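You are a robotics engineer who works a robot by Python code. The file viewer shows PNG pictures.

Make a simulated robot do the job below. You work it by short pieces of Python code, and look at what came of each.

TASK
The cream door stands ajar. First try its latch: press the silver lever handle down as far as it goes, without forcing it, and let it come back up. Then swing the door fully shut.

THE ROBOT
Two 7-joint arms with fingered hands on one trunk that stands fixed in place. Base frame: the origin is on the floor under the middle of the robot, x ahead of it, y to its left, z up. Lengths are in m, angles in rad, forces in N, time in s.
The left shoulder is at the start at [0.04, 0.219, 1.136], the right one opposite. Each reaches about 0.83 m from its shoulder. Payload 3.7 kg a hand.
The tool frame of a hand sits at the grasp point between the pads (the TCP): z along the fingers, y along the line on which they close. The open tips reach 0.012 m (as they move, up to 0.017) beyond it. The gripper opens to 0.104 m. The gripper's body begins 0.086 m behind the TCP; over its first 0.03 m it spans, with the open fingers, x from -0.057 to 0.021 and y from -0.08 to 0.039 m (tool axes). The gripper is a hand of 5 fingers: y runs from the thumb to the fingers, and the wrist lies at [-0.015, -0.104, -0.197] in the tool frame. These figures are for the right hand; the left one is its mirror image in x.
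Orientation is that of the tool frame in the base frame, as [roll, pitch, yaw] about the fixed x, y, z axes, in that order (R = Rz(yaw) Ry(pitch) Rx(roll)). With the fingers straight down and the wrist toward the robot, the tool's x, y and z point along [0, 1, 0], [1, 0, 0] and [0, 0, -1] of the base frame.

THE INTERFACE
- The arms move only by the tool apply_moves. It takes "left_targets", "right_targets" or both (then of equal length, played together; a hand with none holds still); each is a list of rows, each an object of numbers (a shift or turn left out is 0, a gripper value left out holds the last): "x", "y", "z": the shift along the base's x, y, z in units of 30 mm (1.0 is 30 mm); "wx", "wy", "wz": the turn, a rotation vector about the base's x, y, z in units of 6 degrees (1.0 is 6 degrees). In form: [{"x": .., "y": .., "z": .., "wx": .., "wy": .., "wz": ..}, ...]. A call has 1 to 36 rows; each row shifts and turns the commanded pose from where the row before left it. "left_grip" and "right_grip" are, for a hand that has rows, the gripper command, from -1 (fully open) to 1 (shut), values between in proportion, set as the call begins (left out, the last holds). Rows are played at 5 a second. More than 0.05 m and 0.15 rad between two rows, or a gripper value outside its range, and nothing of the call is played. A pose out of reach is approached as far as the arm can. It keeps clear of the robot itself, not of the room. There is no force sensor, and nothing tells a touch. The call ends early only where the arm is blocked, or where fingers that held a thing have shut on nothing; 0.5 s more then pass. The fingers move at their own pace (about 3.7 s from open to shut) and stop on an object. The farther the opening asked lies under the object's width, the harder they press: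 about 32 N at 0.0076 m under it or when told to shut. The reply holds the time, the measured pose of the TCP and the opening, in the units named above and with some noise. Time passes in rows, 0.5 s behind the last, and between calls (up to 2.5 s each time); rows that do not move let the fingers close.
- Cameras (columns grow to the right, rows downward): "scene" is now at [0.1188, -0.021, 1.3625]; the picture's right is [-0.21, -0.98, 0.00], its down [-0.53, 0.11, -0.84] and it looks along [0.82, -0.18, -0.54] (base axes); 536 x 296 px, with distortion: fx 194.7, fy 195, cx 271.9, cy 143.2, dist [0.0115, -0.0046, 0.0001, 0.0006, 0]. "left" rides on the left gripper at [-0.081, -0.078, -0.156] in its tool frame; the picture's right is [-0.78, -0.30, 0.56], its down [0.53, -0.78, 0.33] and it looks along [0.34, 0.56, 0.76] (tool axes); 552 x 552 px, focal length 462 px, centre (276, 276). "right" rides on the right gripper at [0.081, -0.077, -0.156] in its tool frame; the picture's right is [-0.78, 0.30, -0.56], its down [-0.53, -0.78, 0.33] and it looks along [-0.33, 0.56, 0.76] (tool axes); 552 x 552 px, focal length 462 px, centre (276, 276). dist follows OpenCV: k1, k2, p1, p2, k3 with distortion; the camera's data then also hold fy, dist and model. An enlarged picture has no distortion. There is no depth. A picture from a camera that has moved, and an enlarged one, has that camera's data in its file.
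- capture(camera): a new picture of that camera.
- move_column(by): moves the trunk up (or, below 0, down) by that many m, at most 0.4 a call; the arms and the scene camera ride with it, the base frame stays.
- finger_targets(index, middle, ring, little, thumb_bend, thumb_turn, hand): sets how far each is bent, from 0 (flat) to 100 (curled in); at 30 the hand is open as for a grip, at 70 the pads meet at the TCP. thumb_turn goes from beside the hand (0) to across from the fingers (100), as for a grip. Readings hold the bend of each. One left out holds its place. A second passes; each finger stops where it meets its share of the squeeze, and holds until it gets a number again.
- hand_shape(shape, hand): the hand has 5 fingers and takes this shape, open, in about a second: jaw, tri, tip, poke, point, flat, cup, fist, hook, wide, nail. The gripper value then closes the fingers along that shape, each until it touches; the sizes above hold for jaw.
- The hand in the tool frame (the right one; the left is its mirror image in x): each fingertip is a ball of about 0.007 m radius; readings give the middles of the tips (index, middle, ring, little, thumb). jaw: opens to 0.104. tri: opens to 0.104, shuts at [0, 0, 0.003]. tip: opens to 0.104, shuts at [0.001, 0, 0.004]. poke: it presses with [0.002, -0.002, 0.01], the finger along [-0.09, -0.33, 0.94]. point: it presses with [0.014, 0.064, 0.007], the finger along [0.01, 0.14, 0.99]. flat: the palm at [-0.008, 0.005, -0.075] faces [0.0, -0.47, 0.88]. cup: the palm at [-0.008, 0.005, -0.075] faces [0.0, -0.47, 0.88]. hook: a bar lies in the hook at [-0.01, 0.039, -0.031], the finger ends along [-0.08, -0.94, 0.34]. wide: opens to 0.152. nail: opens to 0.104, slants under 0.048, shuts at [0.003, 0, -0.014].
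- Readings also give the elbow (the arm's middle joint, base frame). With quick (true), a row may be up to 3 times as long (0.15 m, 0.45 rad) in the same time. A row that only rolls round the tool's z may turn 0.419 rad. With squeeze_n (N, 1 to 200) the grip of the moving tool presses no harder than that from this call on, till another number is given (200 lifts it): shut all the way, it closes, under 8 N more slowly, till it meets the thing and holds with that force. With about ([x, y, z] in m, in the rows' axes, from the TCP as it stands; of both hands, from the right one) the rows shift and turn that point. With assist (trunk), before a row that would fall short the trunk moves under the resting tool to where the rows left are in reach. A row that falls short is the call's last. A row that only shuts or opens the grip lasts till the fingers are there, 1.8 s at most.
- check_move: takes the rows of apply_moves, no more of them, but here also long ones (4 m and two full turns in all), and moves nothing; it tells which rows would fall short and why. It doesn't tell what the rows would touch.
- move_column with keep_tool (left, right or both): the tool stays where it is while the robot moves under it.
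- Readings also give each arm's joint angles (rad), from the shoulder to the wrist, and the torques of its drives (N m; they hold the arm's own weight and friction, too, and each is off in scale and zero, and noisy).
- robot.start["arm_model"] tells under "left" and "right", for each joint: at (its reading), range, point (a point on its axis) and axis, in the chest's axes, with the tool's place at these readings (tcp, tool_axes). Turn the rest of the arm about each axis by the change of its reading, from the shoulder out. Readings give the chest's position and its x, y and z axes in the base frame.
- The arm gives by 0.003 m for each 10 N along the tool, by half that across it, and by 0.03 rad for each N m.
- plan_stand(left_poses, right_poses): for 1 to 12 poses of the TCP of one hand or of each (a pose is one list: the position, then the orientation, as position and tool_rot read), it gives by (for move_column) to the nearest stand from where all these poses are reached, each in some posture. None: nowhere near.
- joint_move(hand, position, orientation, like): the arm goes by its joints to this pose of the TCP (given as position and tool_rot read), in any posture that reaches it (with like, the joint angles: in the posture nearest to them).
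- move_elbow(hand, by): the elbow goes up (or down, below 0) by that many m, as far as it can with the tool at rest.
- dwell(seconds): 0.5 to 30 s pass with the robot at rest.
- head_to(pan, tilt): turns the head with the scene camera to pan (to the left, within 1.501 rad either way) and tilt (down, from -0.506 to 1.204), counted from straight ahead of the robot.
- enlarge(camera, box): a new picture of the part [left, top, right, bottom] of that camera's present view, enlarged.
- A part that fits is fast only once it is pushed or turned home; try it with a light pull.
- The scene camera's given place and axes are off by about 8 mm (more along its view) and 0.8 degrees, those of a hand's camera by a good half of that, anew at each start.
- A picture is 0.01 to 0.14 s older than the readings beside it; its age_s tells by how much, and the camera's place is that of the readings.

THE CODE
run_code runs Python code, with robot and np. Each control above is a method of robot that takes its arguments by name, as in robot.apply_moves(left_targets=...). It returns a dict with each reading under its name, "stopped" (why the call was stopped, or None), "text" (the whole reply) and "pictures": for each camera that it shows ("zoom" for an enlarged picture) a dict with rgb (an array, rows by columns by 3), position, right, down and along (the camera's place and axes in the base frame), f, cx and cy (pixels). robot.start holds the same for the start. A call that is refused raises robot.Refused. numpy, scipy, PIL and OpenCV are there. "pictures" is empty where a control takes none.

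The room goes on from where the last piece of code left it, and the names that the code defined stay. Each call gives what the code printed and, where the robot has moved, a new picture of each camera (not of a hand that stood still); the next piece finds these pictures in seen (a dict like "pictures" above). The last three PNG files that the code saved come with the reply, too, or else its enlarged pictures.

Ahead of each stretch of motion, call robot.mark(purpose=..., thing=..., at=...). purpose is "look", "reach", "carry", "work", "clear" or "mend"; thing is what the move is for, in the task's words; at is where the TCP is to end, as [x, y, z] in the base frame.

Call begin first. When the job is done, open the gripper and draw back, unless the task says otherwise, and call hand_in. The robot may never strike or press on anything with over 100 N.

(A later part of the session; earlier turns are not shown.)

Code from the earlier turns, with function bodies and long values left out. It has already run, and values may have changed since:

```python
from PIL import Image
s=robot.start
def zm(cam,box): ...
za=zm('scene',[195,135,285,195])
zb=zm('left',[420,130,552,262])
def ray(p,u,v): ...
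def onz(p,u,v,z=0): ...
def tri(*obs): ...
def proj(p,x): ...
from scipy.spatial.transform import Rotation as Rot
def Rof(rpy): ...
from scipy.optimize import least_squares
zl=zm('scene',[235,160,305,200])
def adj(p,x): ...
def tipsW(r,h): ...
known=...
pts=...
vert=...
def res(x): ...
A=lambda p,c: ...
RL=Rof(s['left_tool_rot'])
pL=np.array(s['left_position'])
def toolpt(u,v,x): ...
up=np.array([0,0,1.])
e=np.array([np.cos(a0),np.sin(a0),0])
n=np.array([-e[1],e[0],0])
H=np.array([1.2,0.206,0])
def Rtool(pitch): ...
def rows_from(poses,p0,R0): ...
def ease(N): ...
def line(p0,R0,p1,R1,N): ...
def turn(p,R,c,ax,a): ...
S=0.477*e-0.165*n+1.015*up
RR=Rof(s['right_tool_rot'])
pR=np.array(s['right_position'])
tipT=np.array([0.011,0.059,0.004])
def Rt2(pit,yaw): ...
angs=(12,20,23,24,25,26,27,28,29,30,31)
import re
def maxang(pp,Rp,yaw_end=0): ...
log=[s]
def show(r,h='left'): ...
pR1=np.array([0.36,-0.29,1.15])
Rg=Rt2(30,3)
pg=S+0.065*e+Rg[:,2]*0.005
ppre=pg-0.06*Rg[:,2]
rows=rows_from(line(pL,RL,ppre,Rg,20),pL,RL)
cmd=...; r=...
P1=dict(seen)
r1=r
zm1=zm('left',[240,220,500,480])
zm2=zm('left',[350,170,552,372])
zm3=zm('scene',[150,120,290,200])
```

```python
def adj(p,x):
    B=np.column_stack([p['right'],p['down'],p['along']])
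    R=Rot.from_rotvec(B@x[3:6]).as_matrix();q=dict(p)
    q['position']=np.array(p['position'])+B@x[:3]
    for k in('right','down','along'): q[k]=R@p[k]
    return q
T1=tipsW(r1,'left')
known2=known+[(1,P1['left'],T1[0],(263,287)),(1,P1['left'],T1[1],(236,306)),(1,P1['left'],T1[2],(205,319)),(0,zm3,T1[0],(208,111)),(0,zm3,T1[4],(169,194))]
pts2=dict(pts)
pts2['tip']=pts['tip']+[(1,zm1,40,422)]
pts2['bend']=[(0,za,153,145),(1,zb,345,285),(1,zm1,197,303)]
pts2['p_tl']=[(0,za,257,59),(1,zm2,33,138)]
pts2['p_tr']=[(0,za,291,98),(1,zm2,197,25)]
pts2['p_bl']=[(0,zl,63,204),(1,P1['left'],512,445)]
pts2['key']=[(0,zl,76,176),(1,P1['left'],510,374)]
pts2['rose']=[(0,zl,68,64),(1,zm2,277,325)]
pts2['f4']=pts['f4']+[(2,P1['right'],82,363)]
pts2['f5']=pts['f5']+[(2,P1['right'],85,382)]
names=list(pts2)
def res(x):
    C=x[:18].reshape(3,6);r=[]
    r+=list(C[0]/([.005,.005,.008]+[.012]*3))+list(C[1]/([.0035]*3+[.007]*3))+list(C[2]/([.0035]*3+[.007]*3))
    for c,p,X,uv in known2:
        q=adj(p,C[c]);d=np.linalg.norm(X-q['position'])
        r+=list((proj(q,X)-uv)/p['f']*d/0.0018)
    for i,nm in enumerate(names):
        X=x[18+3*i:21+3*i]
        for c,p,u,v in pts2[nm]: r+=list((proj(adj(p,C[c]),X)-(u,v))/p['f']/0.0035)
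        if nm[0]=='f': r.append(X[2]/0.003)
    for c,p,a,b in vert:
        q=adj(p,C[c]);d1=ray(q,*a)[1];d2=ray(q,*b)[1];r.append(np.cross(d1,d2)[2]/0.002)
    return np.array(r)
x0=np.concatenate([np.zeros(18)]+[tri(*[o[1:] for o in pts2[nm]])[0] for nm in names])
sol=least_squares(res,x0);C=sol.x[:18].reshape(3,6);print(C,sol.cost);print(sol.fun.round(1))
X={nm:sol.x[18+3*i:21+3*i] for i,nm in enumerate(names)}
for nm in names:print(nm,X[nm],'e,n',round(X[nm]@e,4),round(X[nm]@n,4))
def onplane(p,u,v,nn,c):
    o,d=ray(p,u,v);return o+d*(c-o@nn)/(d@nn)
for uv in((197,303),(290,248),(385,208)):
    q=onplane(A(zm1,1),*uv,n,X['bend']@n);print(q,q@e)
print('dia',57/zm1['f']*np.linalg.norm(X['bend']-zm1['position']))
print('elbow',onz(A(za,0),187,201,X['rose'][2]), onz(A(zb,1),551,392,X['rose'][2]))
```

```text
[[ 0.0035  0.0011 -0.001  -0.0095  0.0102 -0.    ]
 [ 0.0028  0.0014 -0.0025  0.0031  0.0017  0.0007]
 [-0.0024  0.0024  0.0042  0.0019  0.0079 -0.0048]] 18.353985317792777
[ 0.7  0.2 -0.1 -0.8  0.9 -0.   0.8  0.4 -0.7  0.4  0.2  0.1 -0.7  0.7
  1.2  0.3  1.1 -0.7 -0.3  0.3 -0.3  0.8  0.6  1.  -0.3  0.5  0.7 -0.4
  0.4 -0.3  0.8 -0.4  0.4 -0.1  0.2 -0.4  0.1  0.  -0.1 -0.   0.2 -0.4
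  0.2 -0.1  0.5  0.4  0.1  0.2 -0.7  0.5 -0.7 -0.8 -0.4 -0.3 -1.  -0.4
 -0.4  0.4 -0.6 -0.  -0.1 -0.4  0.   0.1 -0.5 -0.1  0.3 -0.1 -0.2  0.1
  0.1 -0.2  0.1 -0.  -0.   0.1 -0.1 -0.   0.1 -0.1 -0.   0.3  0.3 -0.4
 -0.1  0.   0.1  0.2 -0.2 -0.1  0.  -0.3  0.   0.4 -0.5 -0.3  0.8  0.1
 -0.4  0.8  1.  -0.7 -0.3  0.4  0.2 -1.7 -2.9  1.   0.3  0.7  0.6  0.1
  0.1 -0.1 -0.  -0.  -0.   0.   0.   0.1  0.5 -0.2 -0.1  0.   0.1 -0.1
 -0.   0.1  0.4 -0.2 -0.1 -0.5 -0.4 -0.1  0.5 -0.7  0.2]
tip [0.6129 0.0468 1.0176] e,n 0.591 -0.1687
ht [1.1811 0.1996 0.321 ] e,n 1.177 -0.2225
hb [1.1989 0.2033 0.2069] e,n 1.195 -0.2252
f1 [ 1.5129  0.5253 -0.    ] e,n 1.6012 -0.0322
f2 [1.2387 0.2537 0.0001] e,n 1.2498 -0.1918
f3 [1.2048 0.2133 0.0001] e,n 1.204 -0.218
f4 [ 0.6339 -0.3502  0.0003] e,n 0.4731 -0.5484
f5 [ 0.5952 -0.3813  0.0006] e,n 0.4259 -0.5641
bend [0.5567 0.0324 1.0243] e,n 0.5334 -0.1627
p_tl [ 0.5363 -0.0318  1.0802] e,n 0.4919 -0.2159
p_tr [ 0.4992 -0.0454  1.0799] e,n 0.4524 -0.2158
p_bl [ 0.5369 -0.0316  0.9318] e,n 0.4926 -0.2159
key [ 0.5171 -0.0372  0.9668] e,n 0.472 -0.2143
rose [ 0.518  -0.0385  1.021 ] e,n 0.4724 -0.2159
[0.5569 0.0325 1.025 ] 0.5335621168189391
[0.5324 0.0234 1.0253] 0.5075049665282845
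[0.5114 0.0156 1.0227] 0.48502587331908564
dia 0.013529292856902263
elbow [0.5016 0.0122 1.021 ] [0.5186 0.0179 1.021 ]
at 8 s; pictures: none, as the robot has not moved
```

```python
S=0.4724*e-0.1632*n+1.0212*up
H=np.array([1.2,0.204,0])
Rg2=Rot.from_rotvec(n*np.radians(2)).as_matrix()@Rt2(31,3)
Lg=S+0.066*e+0.0025*up
pg=Lg+Rg2[:,2]*0.006
print(pg)
poses=[(pg,Rg2)]+[turn(pg,Rg2,S,n,np.radians(a)) for a in(8,16,24,32,40,48,56,48,40,32,24,16,8,0)]
aa=(3,6,9,12,15,18,20,22,23,24,25,26,26.5,27,27.5,28,29)
poses+=[turn(pg,Rg2,H,up,np.radians(a)) for a in aa]
print({i+16:a for i,a in enumerate(aa)})
print(robot.check_move(left_targets=rows_from(poses,*cmd))['text'])
M=s['arm_model']['left']
def fk(q):
    P=np.array(M['point']+[M['tcp']]);Ax=np.array(M['axis'])
    for i in range(7):
        Q=Rot.from_rotvec(Ax[i]/np.linalg.norm(Ax[i])*(q[i]-M['at'][i])).as_matrix()
        P[i+1:]=P[i]+(P[i+1:]-P[i])@Q.T;Ax[i+1:]=Ax[i+1:]@Q.T
    return P,Ax
def Jat(P,Ax,x,k=7):
    J=np.zeros((3,7))
    for i in range(k):J[:,i]=np.cross(Ax[i],x-P[i])
    return J
def greg(q):
    P,Ax=fk(q)
    return np.column_stack([Jat(P,Ax,P[3],3)[2],Jat(P,Ax,P[5],5)[2],Jat(P,Ax,(P[6]+P[7])/2,7)[2]])*9.81
G=np.vstack([greg(l['left_joint angles']) for l in log]);T=np.concatenate([l['left_joint torques'] for l in log])
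ms=np.linalg.lstsq(G,T,rcond=None)[0];print(ms,(T-G@ms).reshape(-1,7))
```

```text
[0.5635 0.029  1.0206]
{16: 3, 17: 6, 18: 9, 19: 12, 20: 15, 21: 18, 22: 20, 23: 22, 24: 23, 25: 24, 26: 25, 27: 26, 28: 26.5, 29: 27, 30: 27.5, 31: 28, 32: 29}
left hand would fall short: row 32 (row 32: joint 2 at its end (1 is at the shoulder); short by 0.014 m and 0.017 rad; no clear posture reaches the last pose from here; with assist the robot looks for a place from which the rows are in reach)
left fingertips at the last pose, as now bent (base frame): [[0.742, -0.276, 1.051], [0.752, -0.262, 1.051], [0.759, -0.247, 1.052], [0.761, -0.23, 1.06], [0.715, -0.248, 0.99]]
[2.4988 0.9879 1.1401] [[-0.377  -1.1616  1.1095  0.0734 -0.1229 -0.0504  0.019 ]
 [-0.3908 -0.5424  0.8378  0.2138 -0.0656 -0.0228  0.059 ]
 [-0.4008  0.2151  0.4539 -0.5064 -0.4055 -0.1037  0.0173]]
at 8 s; pictures: scene
```

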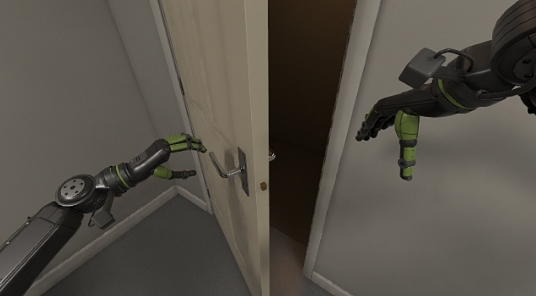

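```python
def tres(r): return np.array(r['left_joint torques'])-greg(r['left_joint angles'])@ms
def force(r,ref):
    P,Ax=fk(r['left_joint angles']);J=Jat(P,Ax,P[7]);W=1/np.array([.5,.5,.35,.35,.15,.15,.1])
    return np.linalg.lstsq(J.T*W[:,None],(tres(r)-ref)*W,rcond=None)[0]
robot.mark(purpose='reach',thing='silver lever handle',at=pg.tolist())
r=robot.apply_moves(left_targets=rows_from(line(*cmd,pg,Rg2,7),*cmd),left_grip=0.15);log.append(r);show(r);cmd=(pg,Rg2)
rfree=r;ref=(tres(r)+tres(r1))/2;print(tres(r),force(r,tres(r1)))
za1=zm('left',[180,220,500,540]);za2=zm('scene',[180,125,290,200])
```

```text
t 10.0 stopped None [0.5627, 0.0283, 1.0241] [2.116, 0.033, 0.403] gap 0.044 bend [53.0, 53.0, 53.0, 52.0, 52.0, 100.0] 
 q [0.812, 0.602, -0.719, 1.573, 2.241, -0.578, -1.159] tau [14.57, 1.74, 7.22, 3.28, 0.41, 0.55, 0.13] elbow [0.2417, 0.3868, 0.9638] chest [0.0008, 0.0002, 1.1358]
[-0.3629 -0.3954  0.6271 -0.8346 -0.4485 -0.0395  0.0406] [ 0.9416 -0.8755  0.0177]
left [180, 220, 500, 540] {'f': 796.5, 'cx': 165.6, 'cy': 96.6} (552, 552, 3)
scene [180, 125, 290, 200] {'f': 763.9, 'cx': 412.5, 'cy': 71.0} (294, 536, 3)
at 10 s; pictures: scene, left, 056_zoom.png, 057_zoom.png
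```

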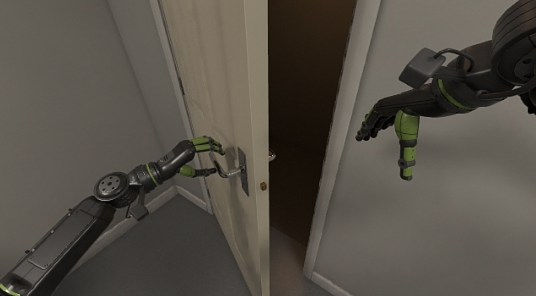

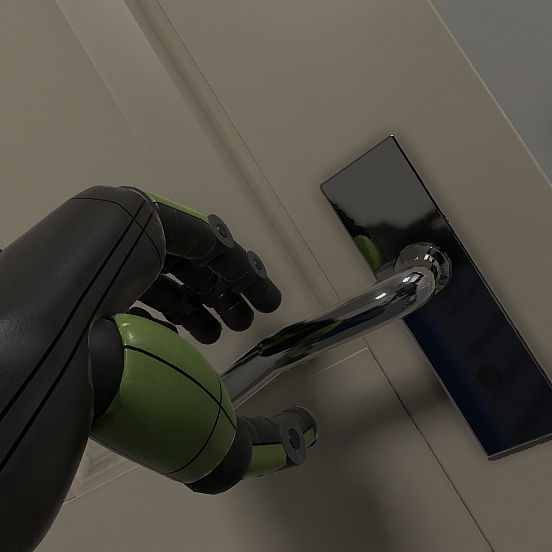

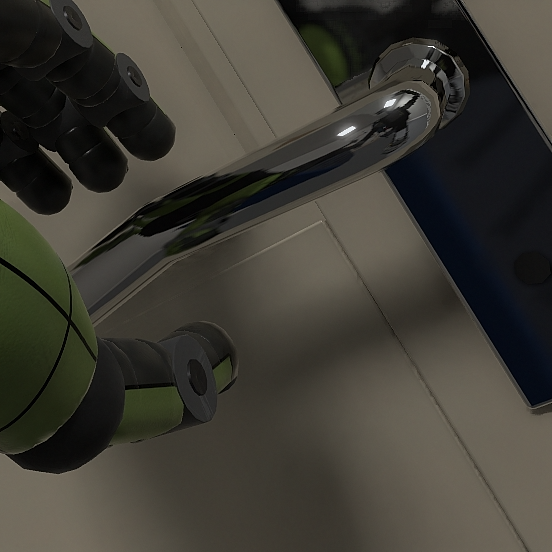

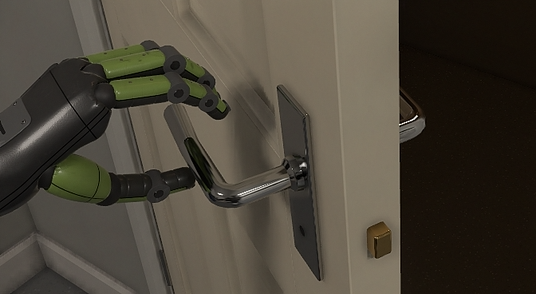

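```python
def pose(r): return np.array(r['left_position']),Rof(r['left_tool_rot'])
print(proj(A(za1,1),X['bend']),proj(A(za1,1),X['rose']))
p,R=pose(r);print('lever in tool',R.T@(X['bend']-p))
robot.mark(purpose='reach',thing='silver lever handle',at=(p-0.003*up).tolist())
r=robot.apply_moves(left_targets=[dict(z=-0.05),dict(z=-0.05)]+[dict(x=0)]*5,left_grip=1,squeeze_n=25);log.append(r);show(r);print(r['left_fingertips'])
print(tres(r),force(r,ref))
zb1=zm('left',[180,220,500,540]);zb2=zm('scene',[180,125,290,200])
```

```text
[161.7819 236.3792] [420.5805  86.5376]
lever in tool [-0.0039 -0.0031 -0.0053]
t 11.8 stopped None [0.5618, 0.0274, 1.0183] [2.112, 0.032, 0.404] gap 0.0048 bend [69.0, 68.0, 66.0, 70.0, 67.0, 100.0] 
 q [0.803, 0.599, -0.716, 1.571, 2.241, -0.579, -1.168] tau [13.65, 2.23, 7.55, 3.46, 0.53, 0.53, 0.07] elbow [0.244, 0.3907, 0.9584] chest [0.0009, 0.0002, 1.1358]
[[-0.0056, 0.0076, 0.0043], [0.0112, 0.0109, 0.004], [0.028, 0.0123, -0.0002], [0.0428, 0.0094, -0.0115], [0.0, -0.013, 0.0035]]
[-1.2466  0.0905  0.9885 -0.7073 -0.3326 -0.0462 -0.0194] [-0.4786  1.0959  0.037 ]
left [180, 220, 500, 540] {'f': 796.5, 'cx': 165.6, 'cy': 96.6} (552, 552, 3)
scene [180, 125, 290, 200] {'f': 763.9, 'cx': 412.5, 'cy': 71.0} (294, 536, 3)
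at 12 s; pictures: scene, left, 060_zoom.png, 061_zoom.png
```

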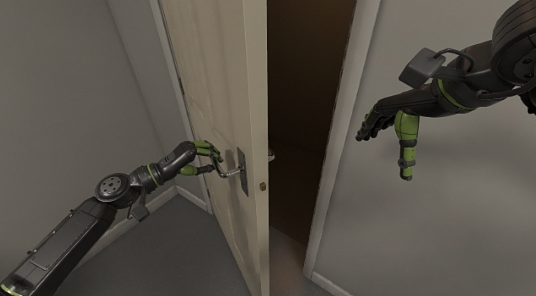

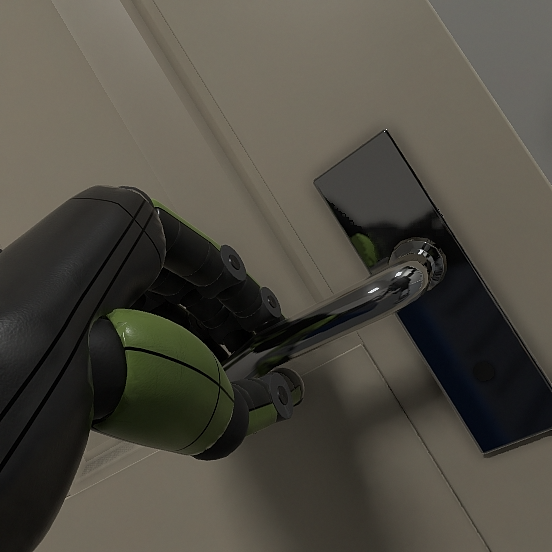

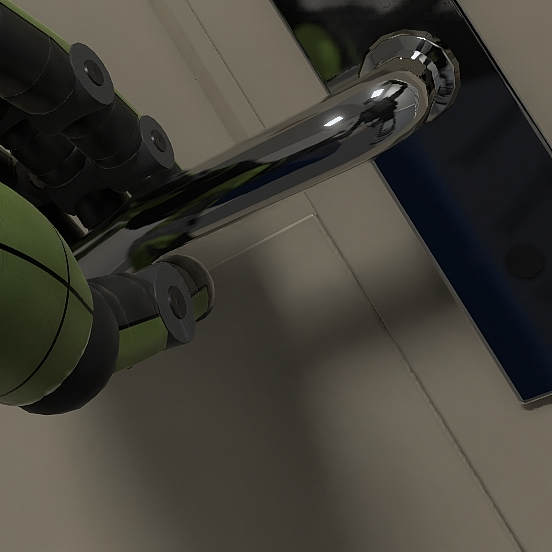

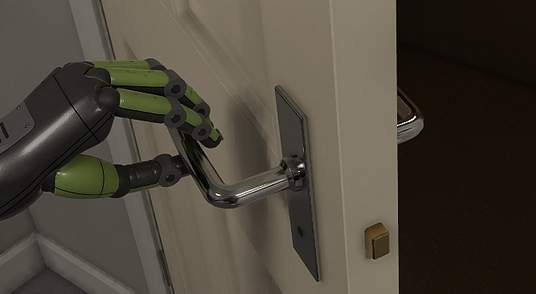

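```python
rg=r;pG,RG=pose(r);S=S+0.0015*n
ref=(tres(rfree)+tres(r1)+tres(rg))/3
th=0.0
def lever_to(t1,N,smooth=True):
    global th
    ts=th+(t1-th)*(ease(N) if smooth else np.arange(1,N+1)/N)
    poses=[turn(pG,RG,S,n,np.radians(t)) for t in ts]
    r=robot.apply_moves(left_targets=rows_from(poses,*turn(pG,RG,S,n,np.radians(th))));th=t1;log.append(r);show(r)
    p,R=pose(r);F=force(r,ref);tg=np.cross(n,p-S);tg/=np.linalg.norm(tg)
    print('th',th,'err',p-poses[-1][0],'rot',np.degrees(Rot.from_matrix(R@RG.T).as_rotvec()@n),'F',F,'Ftan',F@tg,'Fn',F@n,'\n tres',tres(r)-ref,'tips',r['left_fingertips'])
    return r
robot.mark(purpose='work',thing='silver lever handle',at=turn(pG,RG,S,n,np.radians(35))[0].tolist())
bolt0=zm('scene',[235,145,305,200])
r=lever_to(20,8)
zc1=zm('scene',[180,125,290,200]);bolt1=zm('scene',[235,145,305,200])
```

```text
scene [235, 145, 305, 200] {'f': 1040.7, 'cx': 278.0, 'cy': -9.5} (294, 536, 3)
t 13.8 stopped None [0.5571, 0.0258, 0.9975] [2.131, 0.366, 0.414] gap 0.0033 bend [71.0, 71.0, 67.0, 70.0, 68.0, 100.0] 
 q [0.799, 0.625, -0.798, 1.553, 2.328, -0.515, -0.939] tau [15.27, 1.13, 9.38, 3.33, 1.2, 0.89, 0.56] elbow [0.2387, 0.3902, 0.9573] chest [0.0006, 0.0003, 1.1362]
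th 20 err [-0.0001  0.0001  0.0009] rot 19.166225122668685 F [ 1.4002 -0.2602  3.818 ] Ftan -3.99873863639719 Fn -0.7298536158327436 
 tres [ 1.204  -1.0668  1.9308 -0.1418  0.7335  0.532   0.3985] tips [[-0.0054, 0.0035, 0.002], [0.0111, 0.0046, 0.0022], [0.027, 0.0113, -0.0011], [0.0438, 0.0077, -0.0122], [0.0011, -0.007, 0.0013]]
scene [180, 125, 290, 200] {'f': 763.9, 'cx': 412.5, 'cy': 71.0} (294, 536, 3)
scene [235, 145, 305, 200] {'f': 1040.7, 'cx': 278.0, 'cy': -9.5} (294, 536, 3)
at 14 s; pictures: scene, left, 063_zoom.png, 065_zoom.png, 066_zoom.png
```

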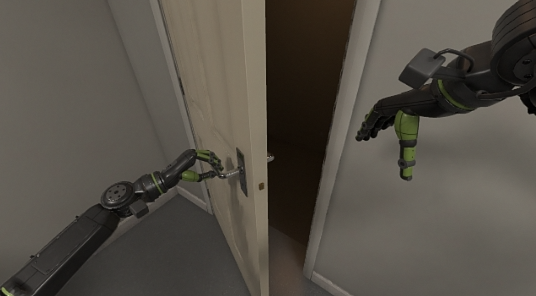

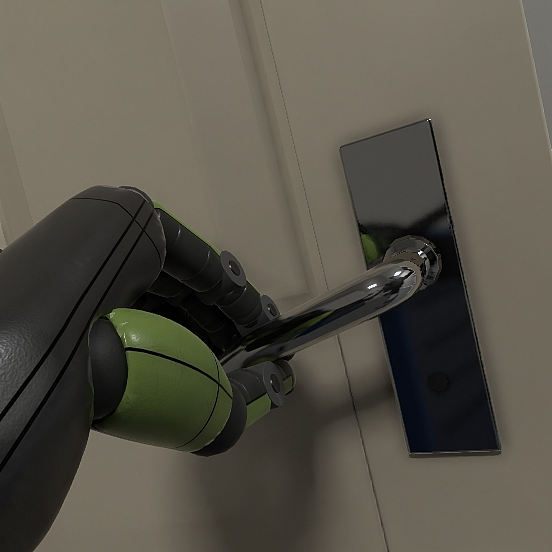

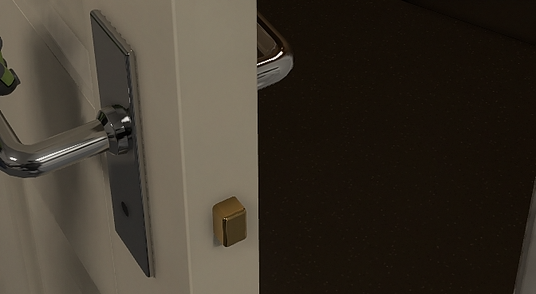

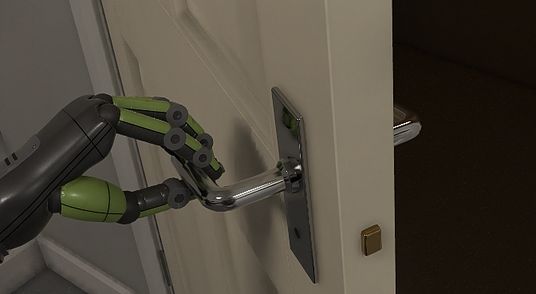

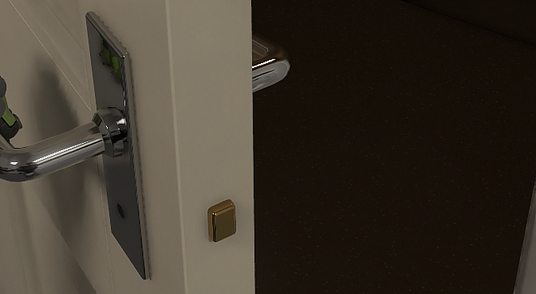

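```python
import cv2
def wrench(r,ref,c):
    P,Ax=fk(r['left_joint angles']);cc=c-np.array(r['chest position'])
    J=np.vstack([Jat(P,Ax,cc),Ax.T]);W=1/np.array([.5,.5,.35,.35,.12,.12,.06])
    Aa=np.vstack([J.T*W[:,None],np.diag([1/30]*3+[1/2]*3)]);b=np.concatenate([(tres(r)-ref)*W,np.zeros(6)])
    return np.linalg.lstsq(Aa,b,rcond=None)[0]
for l in log[2:]:
    w=wrench(l,ref,S);print(l['t'],w,'Tspindle',w[3:]@n)
def sheet(ims,box,k,name):
    o=[cv2.resize(i['rgb'][box[1]:box[3],box[0]:box[2]],None,fx=k,fy=k,interpolation=cv2.INTER_CUBIC) for i in ims]
    Image.fromarray(np.clip(np.hstack(o)*1.7,0,255).astype(np.uint8)).save(name)
sheet([bolt0,bolt1],(195,185,265,255),7,'bolt.png')
```

```text
8.2 [-0.6014 -0.1734  0.342   0.1812  0.0313  0.1504] Tspindle -0.03354331870525014
10.0 [ 1.8428 -1.093   0.45    0.2099  0.1118 -0.3351] Tspindle 0.03199745312624664
11.8 [-1.1196  1.1481 -0.8351 -0.3819 -0.1464  0.1903] Tspindle -0.004825990228954186
13.8 [ 4.0399 -0.3321  2.251  -0.5916 -0.0771 -0.6452] Tspindle 0.13293291133454269
at 14 s; pictures: bolt.png
```

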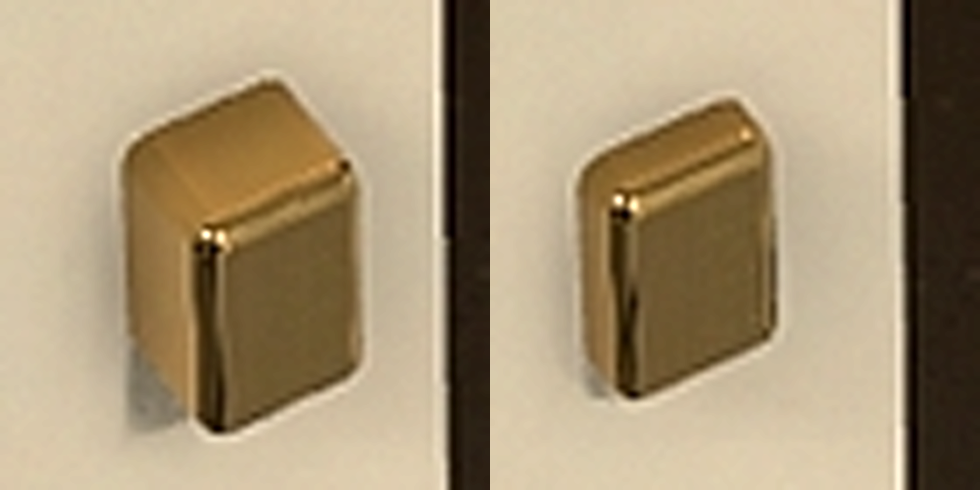

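```python
r=lever_to(32,5);w=wrench(r,ref,S);print(w,'Tspindle',w[3:]@n)
zc1=zm('scene',[180,125,290,200]);bolt2=zm('scene',[235,145,305,200])
Image.fromarray(zc1['rgb']).save('a.png');sheet([bolt1,bolt2],(190,185,260,255),7,'bolt.png')
```

```text
t 15.3 stopped None [0.5536, 0.0238, 0.9847] [2.148, 0.579, 0.423] gap 0.003 bend [71.0, 71.0, 67.0, 69.0, 68.0, 100.0] 
 q [0.798, 0.641, -0.843, 1.552, 2.365, -0.48, -0.768] tau [12.57, 2.71, 7.72, 2.16, 0.5, 0.48, 0.27] elbow [0.237, 0.3955, 0.9628] chest [0.0005, 0.0001, 1.1362]
th 32 err [ 0.0024  0.0003 -0.0001] rot 31.40024033788182 F [ 0.6614  1.503  -1.0882] Ftan 0.2762952820980865 Fn 1.180170091088398 
 tres [-1.3663  0.4617  0.1753 -1.2778  0.0439  0.1892  0.0789] tips [[-0.0054, 0.0041, 0.0028], [0.0111, 0.0046, 0.0022], [0.0271, 0.0121, 0.0], [0.0426, 0.0126, -0.0131], [0.0012, -0.0066, 0.001]]
[ 2.0257  1.7946 -2.8676 -0.7291 -0.0736 -0.3059] Tspindle 0.1838756986506745
scene [180, 125, 290, 200] {'f': 763.9, 'cx': 412.5, 'cy': 71.0} (294, 536, 3)
scene [235, 145, 305, 200] {'f': 1040.7, 'cx': 278.0, 'cy': -9.5} (294, 536, 3)
at 15 s; pictures: scene, left, a.png, bolt.png
```

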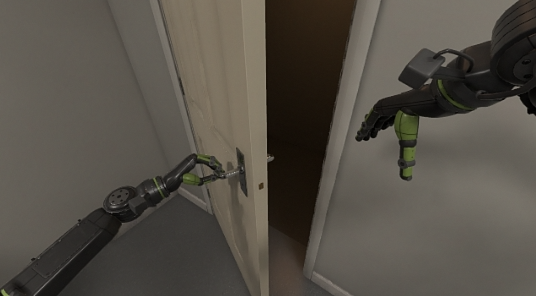

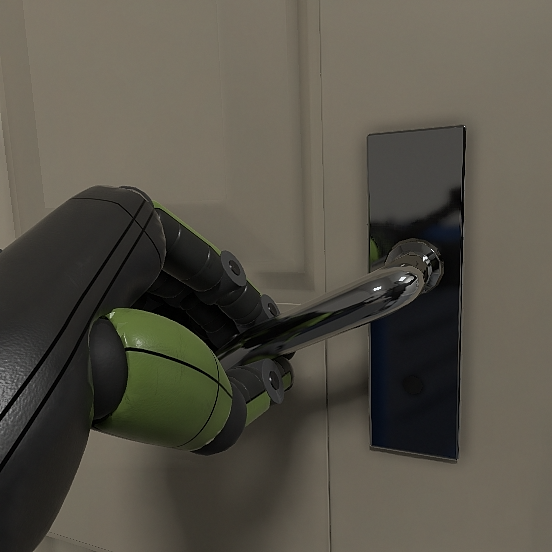

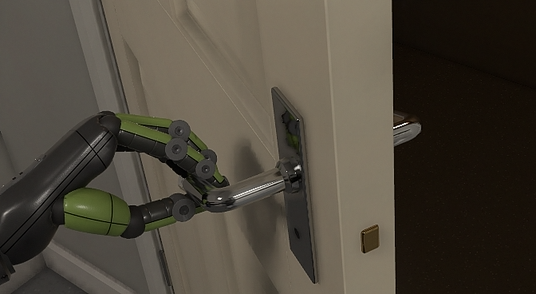

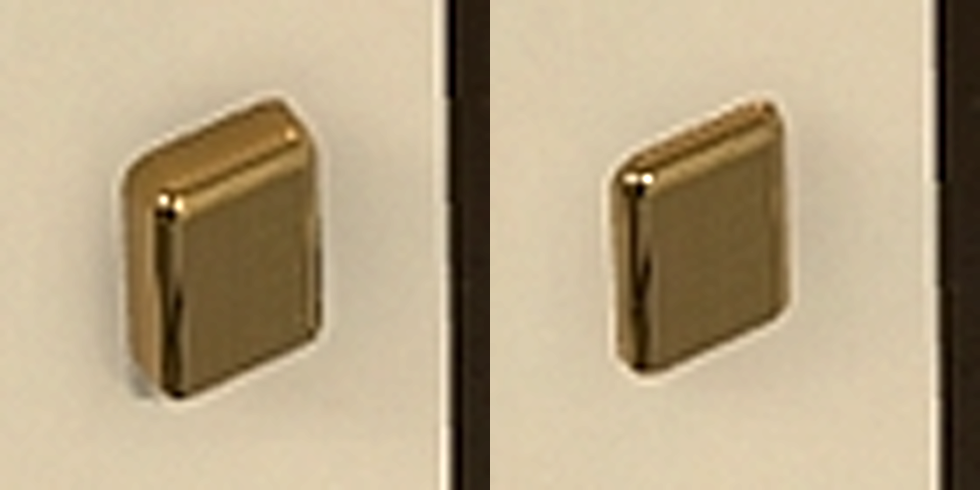

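```python
bolts=[bolt2]
for t1 in(35.5,38,40.5,43):
    r=lever_to(t1,2,False);w=wrench(r,ref,S);print(w,'Tspindle',w[3:]@n)
    bolts.append(zm('scene',[235,145,305,200]))
    if r['stopped'] or w[3:]@n>0.42: break
zc1=zm('scene',[180,125,290,200])
Image.fromarray(zc1['rgb']).save('a.png');sheet(bolts,(195,190,245,250),7,'bolt.png')
```

```text
t 16.2 stopped None [0.5491, 0.024, 0.9838] [2.145, 0.641, 0.415] gap 0.0017 bend [71.0, 71.0, 68.0, 68.0, 68.0, 100.0] 
 q [0.789, 0.641, -0.848, 1.55, 2.382, -0.482, -0.731] tau [13.39, 2.42, 7.88, 1.85, 0.44, 0.53, 0.24] elbow [0.2375, 0.3968, 0.9609] chest [0.0001, -0.0016, 1.1359]
th 35.5 err [0.     0.0013 0.0021] rot 34.936601392210335 F [ 1.7732  0.8349 -0.8408] Ftan -0.47827079205270046 Fn 0.16786308616305345 
 tres [-0.4659  0.1615  0.3581 -1.6238 -0.0285  0.2771  0.0418] tips [[-0.0022, 0.0034, 0.0021], [0.0112, 0.003, 0.0017], [0.0278, 0.011, 0.0], [0.043, 0.0117, -0.0127], [0.0012, -0.0066, 0.001]]
[ 5.5696  0.6892 -2.2223 -0.4982 -0.1631 -0.9585] Tspindle 0.01983421527754785
scene [235, 145, 305, 200] {'f': 1040.7, 'cx': 278.0, 'cy': -9.5} (294, 536, 3)
t 17.6 stopped None [0.5482, 0.023, 0.9791] [2.156, 0.687, 0.429] gap 0.0005 bend [71.0, 72.0, 68.0, 69.0, 69.0, 100.0] 
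 q [0.803, 0.658, -0.885, 1.559, 2.416, -0.452, -0.709] tau [13.85, 2.46, 8.45, 3.95, 0.83, 0.2, 0.48] elbow [0.2338, 0.403, 0.9625] chest [0.0041, -0.0015, 1.1363]
th 38 err [ 0.0008  0.0009 -0.0004] rot 37.59908208580445 F [-1.4499  1.4792  1.9686] Ftan -0.9554562046211136 Fn 1.8903320969268858 
 tres [ 0.0321  0.1711  0.8079  0.5818  0.3927 -0.019   0.2772] tips [[-0.0078, 0.0024, 0.0032], [0.0102, 0.0027, 0.0016], [0.0272, 0.0115, -0.0004], [0.0424, 0.012, -0.0126], [-0.001, -0.006, 0.0025]]
[-2.785   1.5469  1.6381 -0.0739  0.1711  0.4891] Tspindle 0.1861113386923841
scene [235, 145, 305, 200] {'f': 1040.7, 'cx': 278.0, 'cy': -9.5} (294, 536, 3)
t 18.2 stopped None [0.5474, 0.0221, 0.9771] [2.156, 0.723, 0.427] gap 0.0004 bend [71.0, 72.0, 68.0, 69.0, 69.0, 100.0] 
 q [0.803, 0.661, -0.894, 1.56, 2.423, -0.447, -0.679] tau [14.07, 1.99, 8.08, 4.22, 0.8, 0.03, 0.53] elbow [0.2366, 0.401, 0.9629] chest [0.0041, -0.0013, 1.1363]
th 40.5 err [ 0.0018  0.0007 -0.0003] rot 39.65658691785792 F [-1.7122  0.4241  1.919 ] Ftan -0.4425286720270563 Fn 0.9917372469343985 
 tres [ 0.2842 -0.3051  0.424   0.86    0.365  -0.1763  0.3235] tips [[-0.0078, 0.0024, 0.0032], [0.0102, 0.0027, 0.0016], [0.0272, 0.0115, -0.0004], [0.0424, 0.012, -0.0126], [-0.001, -0.006, 0.0025]]
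[-2.384   0.1805  2.1566  0.1721  0.3112  0.3026] Tspindle 0.23213303969136892
scene [235, 145, 305, 200] {'f': 1040.7, 'cx': 278.0, 'cy': -9.5} (294, 536, 3)
t 18.8 stopped None [0.546, 0.0226, 0.9768] [2.169, 0.772, 0.436] gap 0.0004 bend [71.0, 72.0, 68.0, 68.0, 69.0, 100.0] 
 q [0.805, 0.668, -0.908, 1.566, 2.429, -0.438, -0.637] tau [14.55, 1.61, 7.87, 4.44, 1.09, -0.02, 0.64] elbow [0.2377, 0.4032, 0.9683] chest [0.0044, -0.0011, 1.1363]
th 43 err [0.0022 0.0019 0.0014] rot 42.49676273118574 F [-1.8792 -0.3923  2.6717] Ftan -0.6562154824893288 Fn 0.2840131611310985 
 tres [ 0.8215 -0.7027  0.1814  1.111   0.6626 -0.2188  0.4294] tips [[-0.0078, 0.0024, 0.0032], [0.0102, 0.0027, 0.0016], [0.0272, 0.0115, -0.0004], [0.0424, 0.012, -0.0126], [-0.001, -0.006, 0.0025]]
[-1.762  -0.6084  2.2371 -0.1448  0.2719  0.0741] Tspindle 0.30528320005816223
scene [235, 145, 305, 200] {'f': 1040.7, 'cx': 278.0, 'cy': -9.5} (294, 536, 3)
scene [180, 125, 290, 200] {'f': 763.9, 'cx': 412.5, 'cy': 71.0} (294, 536, 3)
at 19 s; pictures: scene, left, a.png, bolt.png
```

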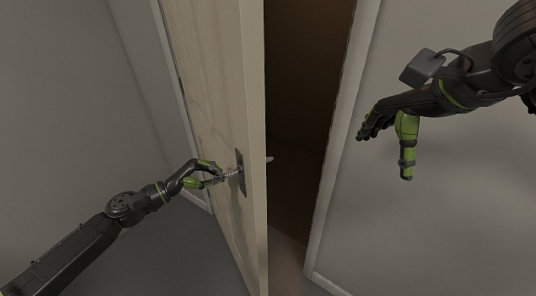

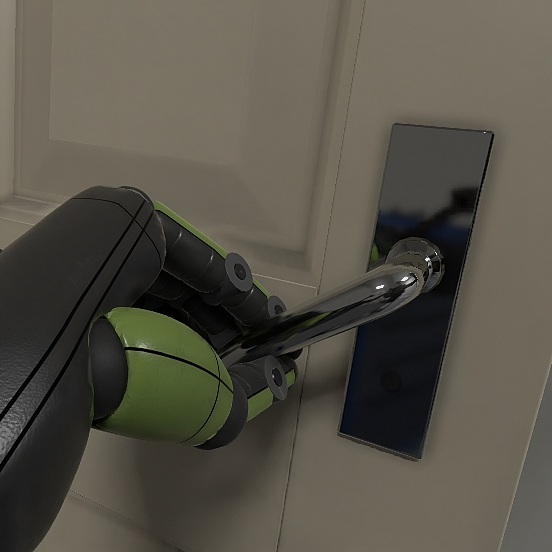

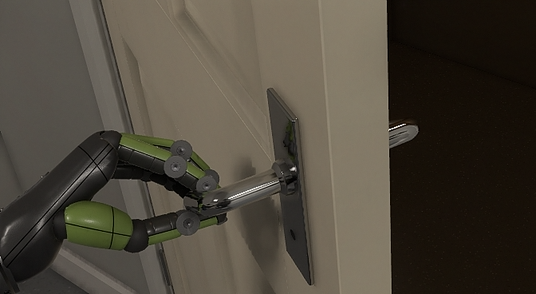

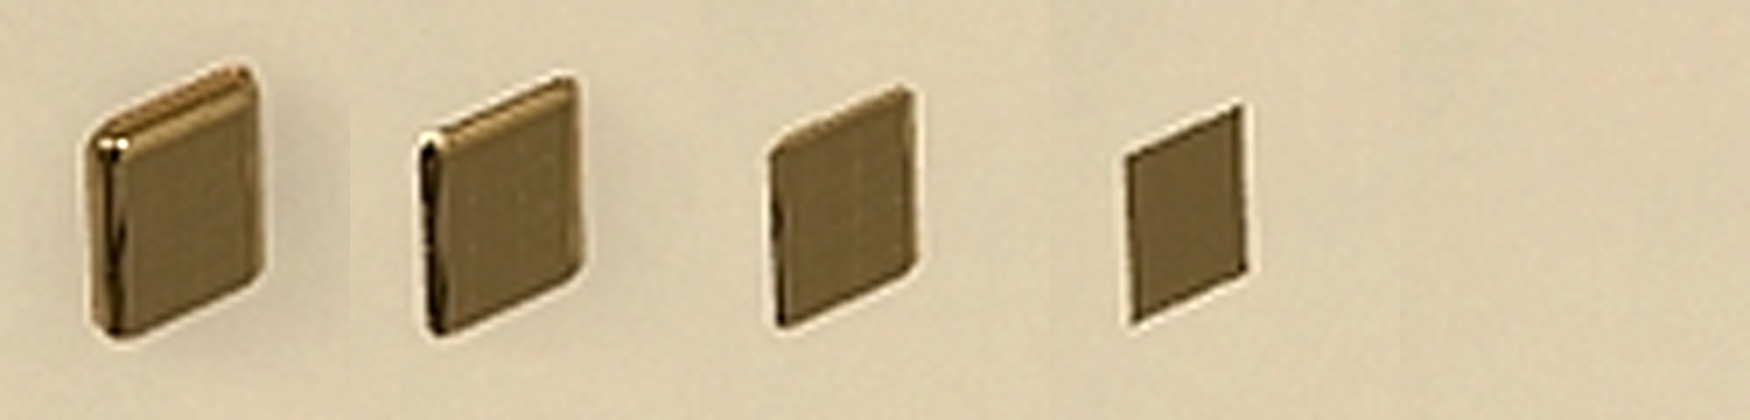

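```python
far=[zm('right',[0,0,130,130])]
for t1 in(45.5,48):
    r=lever_to(t1,2,False);w=wrench(r,ref,S);print(w,'Tspindle',w[3:]@n)
    far.append(zm('right',[0,0,130,130]))
    if r['stopped'] or w[3:]@n>0.5: break
sheet(far,(0,0,552,552),1,'far.png')
```

```text
right [0, 0, 130, 130] {'f': 1960.7, 'cx': 1171.9, 'cy': 1171.9} (552, 552, 3)
t 19.4 stopped None [0.5456, 0.0227, 0.9766] [2.161, 0.807, 0.429] gap 0.0 bend [71.0, 71.0, 68.0, 68.0, 69.0, 100.0] 
 q [0.803, 0.67, -0.909, 1.566, 2.44, -0.436, -0.613] tau [12.86, 1.0, 6.02, 5.13, 1.1, -0.84, 0.78] elbow [0.2354, 0.4031, 0.963] chest [0.0025, -0.0007, 1.1361]
th 45.5 err [0.0037 0.0027 0.0031] rot 44.47194751940778 F [-5.2667 -1.2498  0.8132] Ftan 3.099905905728255 Fn 0.6550118085620864 
 tres [-0.8455 -1.3362 -1.6685  1.7987  0.6715 -1.0218  0.5666] tips [[-0.0078, 0.0024, 0.0032], [0.0112, 0.0022, 0.0033], [0.0272, 0.0115, -0.0004], [0.0417, 0.0138, -0.0117], [-0.001, -0.006, 0.0025]]
[-4.9315 -1.5476 -0.0076 -0.3449  0.6307  0.0586] Tspindle 0.7111688406502623
right [0, 0, 130, 130] {'f': 1960.7, 'cx': 1171.9, 'cy': 1171.9} (552, 552, 3)
at 19 s; pictures: scene, far.png
```

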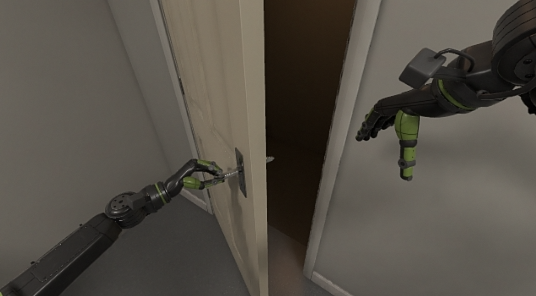

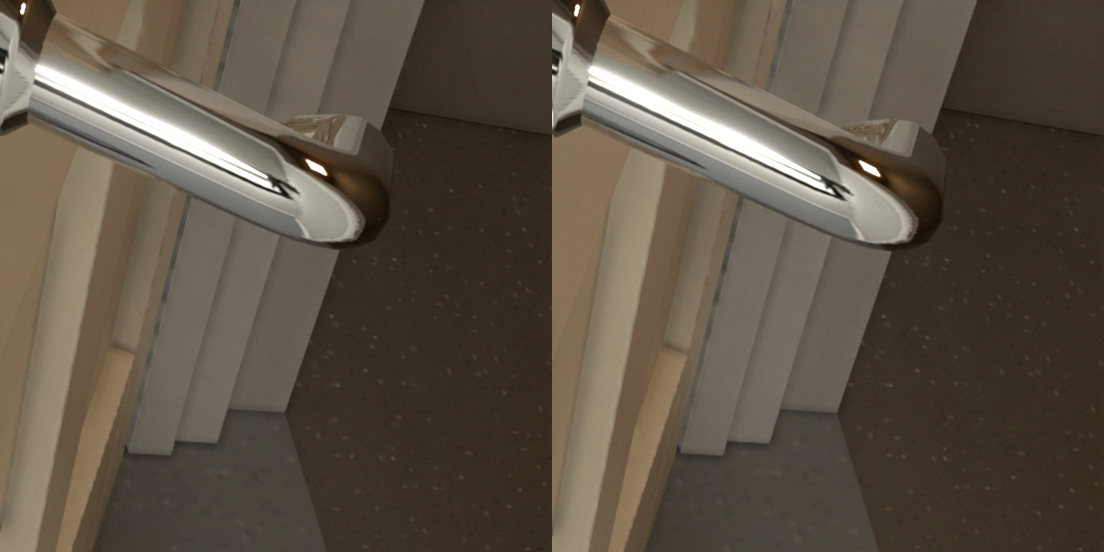

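```python
far=[zm('right',[0,0,130,130])]
r=lever_to(46.5,1,False);w=wrench(r,ref,S);print(w,'Tspindle',w[3:]@n)
far.append(zm('right',[0,0,130,130]))
sheet(far,(230,80,430,280),3,'far.png')
Image.fromarray(robot.capture(camera='left')['pictures']['left']['rgb']).save('a.png')
```

```text
right [0, 0, 130, 130] {'f': 1960.7, 'cx': 1171.9, 'cy': 1171.9} (552, 552, 3)
t 19.9 stopped None [0.5447, 0.0225, 0.9763] [2.167, 0.821, 0.445] gap 0.0 bend [71.0, 71.0, 68.0, 67.0, 69.0, 100.0] 
 q [0.806, 0.675, -0.918, 1.574, 2.44, -0.422, -0.595] tau [11.27, 0.06, 4.62, 4.83, 1.03, -1.31, 0.83] elbow [0.2357, 0.4077, 0.9668] chest [0.0026, -0.0006, 1.136]
th 46.5 err [0.0036 0.0028 0.0035] rot 45.28935403673604 F [-6.3464 -2.7899 -1.4188] Ftan 5.837235724995591 Fn -0.4147817900743843 
 tres [-2.405  -2.2793 -3.0992  1.5254  0.6191 -1.4965  0.6155] tips [[-0.0078, 0.0024, 0.0032], [0.0112, 0.0022, 0.0033], [0.0272, 0.0115, -0.0004], [0.0421, 0.0143, -0.0125], [0.0001, -0.006, 0.0022]]
[-3.5113 -3.1224 -3.5284 -0.9394  0.6549 -0.6448] Tspindle 0.9401292993433155
right [0, 0, 130, 130] {'f': 1960.7, 'cx': 1171.9, 'cy': 1171.9} (552, 552, 3)
at 20 s; pictures: scene, far.png, a.png
```

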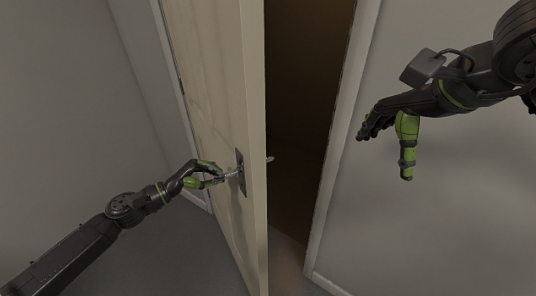

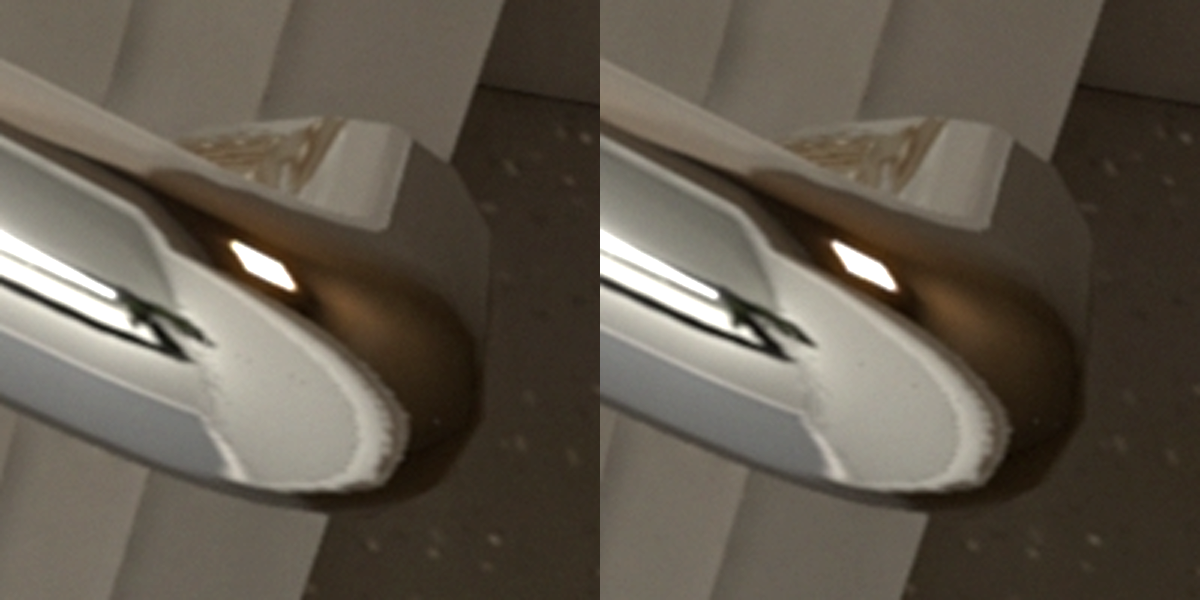

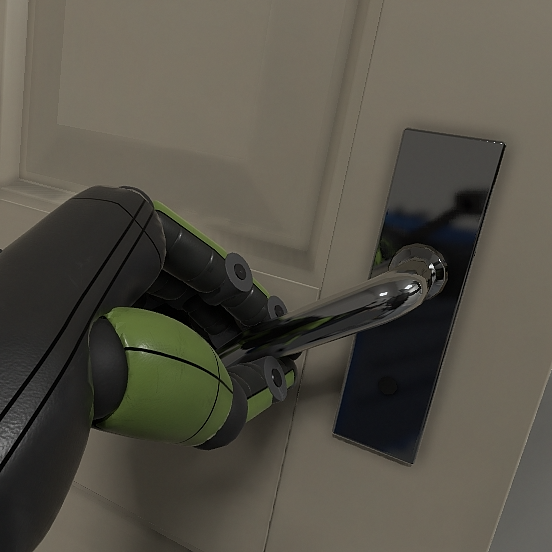

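```python
robot.mark(purpose='work',thing='silver lever handle',at=pG.tolist())
r=lever_to(0,12);w=wrench(r,ref,S);print(w,'Tspindle',w[3:]@n)
zc1=zm('scene',[180,125,290,200]);bolt3=zm('scene',[235,145,305,200]);fr=robot.capture(camera='right')['pictures']['right']
Image.fromarray(zc1['rgb']).save('a.png');sheet([bolt0,bolt3],(190,185,260,255),7,'bolt.png');sheet([P1['right'],fr],(0,0,130,130),5,'far.png')
```

```text
t 22.5 stopped None [0.5628, 0.0272, 1.0171] [2.114, 0.032, 0.404] gap 0.0 bend [71.0, 72.0, 70.0, 70.0, 69.0, 100.0] 
 q [0.796, 0.599, -0.716, 1.571, 2.244, -0.581, -1.176] tau [17.76, 1.36, 10.83, 4.22, 1.2, 1.54, 0.23] elbow [0.2434, 0.3866, 0.9575] chest [0.0026, -0.0007, 1.1366]
th 0 err [ 0.001  -0.0002 -0.0012] rot 0.005689731400644169 F [2.3657 0.4509 6.9776] Ftan -7.113537304308265 Fn -0.3978267072691773 
 tres [ 3.5819 -0.7644  3.593   0.7062  0.7277  1.0397  0.1276] tips [[-0.0065, 0.0026, 0.003], [0.0095, 0.001, 0.0008], [0.0269, 0.0094, -0.0021], [0.0418, 0.0097, -0.0131], [-0.0013, -0.0059, 0.0017]]
[ 3.3181  0.3166  6.9066  0.0964 -0.3222 -0.2195] Tspindle -0.3356708431823371
scene [180, 125, 290, 200] {'f': 763.9, 'cx': 412.5, 'cy': 71.0} (294, 536, 3)
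scene [235, 145, 305, 200] {'f': 1040.7, 'cx': 278.0, 'cy': -9.5} (294, 536, 3)
at 23 s; pictures: scene, left, a.png, bolt.png, far.png
```

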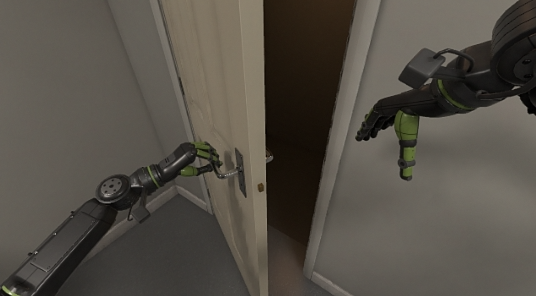

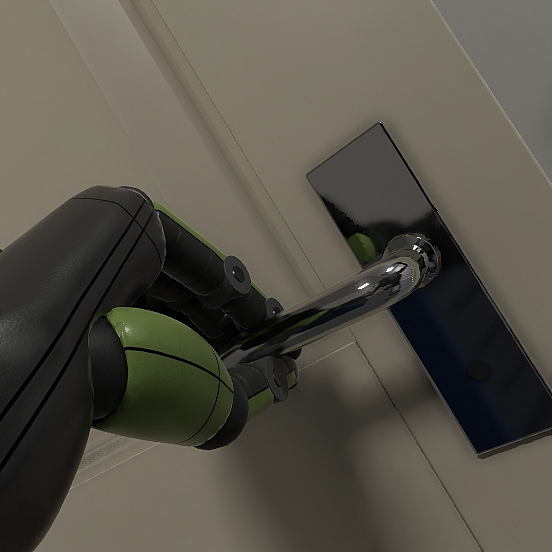

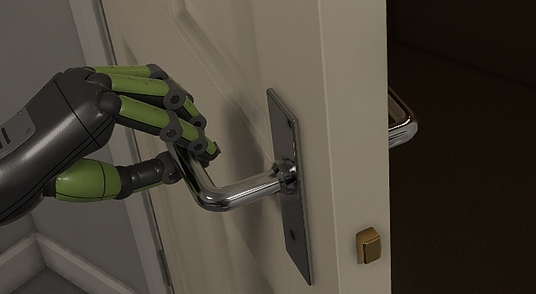

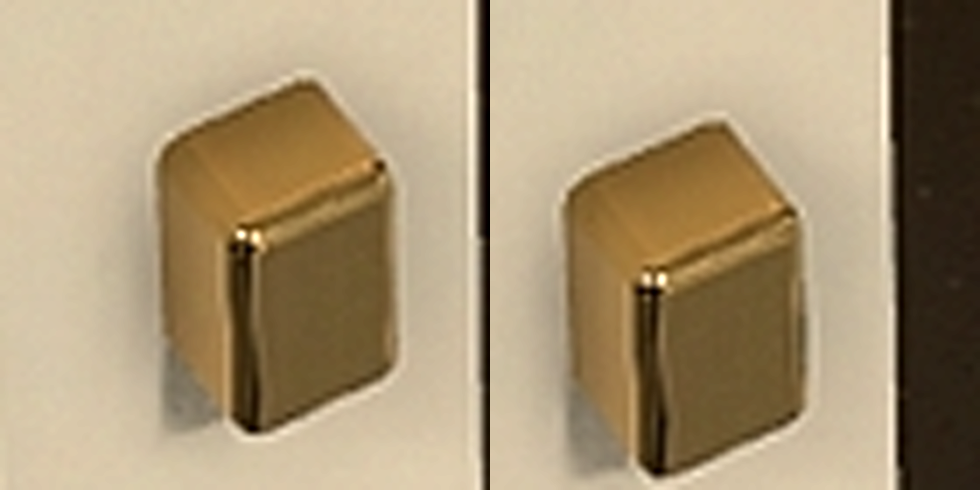

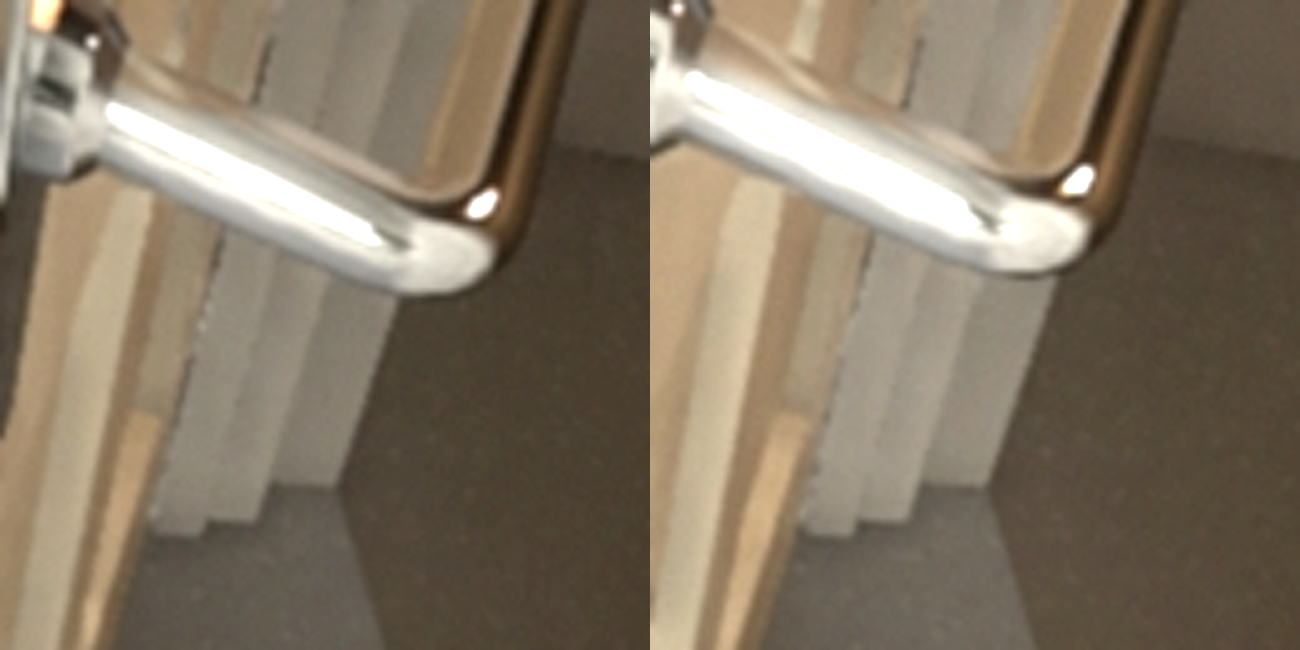

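```python
H=np.array([1.207,0.205,0]);ph=0.0
def dpose(a):
    return turn(pG-0.0012*up*min(1,a/2),RG,H,up,np.radians(a))
def door_to(a1,N,smooth=True,check=False):
    global ph
    ts=ph+(a1-ph)*(ease(N) if smooth else np.arange(1,N+1)/N)
    poses=[dpose(t) for t in ts];rows=rows_from(poses,*dpose(ph))
    if check: print(robot.check_move(left_targets=rows)['text']);return
    r=robot.apply_moves(left_targets=rows);ph=a1;log.append(r);show(r)
    Q=Rot.from_rotvec(up*np.radians(ph)).as_matrix();F=force(r,ref)
    print('ph',ph,'err',Q.T@(pose(r)[0]-poses[-1][0])@np.column_stack([e,n,up]),'push',-F@(Q@n),'radial',F@(Q@e),'up',F[2],'\n tres',tres(r)-ref)
    return r
door_to(26,26,check=True)
robot.mark(purpose='work',thing='cream door',at=dpose(25.4)[0].tolist())
r=door_to(21.5,22)
zd1=zm('scene',[270,100,400,200]);
```

```text
every row is in reach
left fingertips at the last pose, as now bent (base frame): [[0.705, -0.245, 1.019], [0.714, -0.23, 1.018], [0.727, -0.218, 1.026], [0.729, -0.201, 1.032], [0.705, -0.237, 1.011]]
t 27.3 stopped None [0.6743, -0.1964, 1.0167] [2.108, 0.028, 0.786] gap 0.0 bend [71.0, 72.0, 69.0, 70.0, 69.0, 100.0] 
 q [1.3, 0.024, -1.47, 1.014, 2.15, 0.271, -0.836] tau [21.22, -4.75, 9.22, 3.64, -0.37, 0.97, 0.35] elbow [0.3463, 0.2078, 1.0561] chest [0.0039, -0.0013, 1.1359]
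ph 21.5 err [ 0.0021 -0.0014 -0.0004] push 0.40539163127776684 radial -3.4296658058090657 up 4.886728751883274 
 tres [ 3.2238 -2.9749  1.7515  2.2722  0.254   0.0149  0.2484]
scene [270, 100, 400, 200] {'f': 572.5, 'cx': 83.3, 'cy': 126.8} (294, 536, 3)
at 27 s; pictures: scene, left, 098_zoom.png
```

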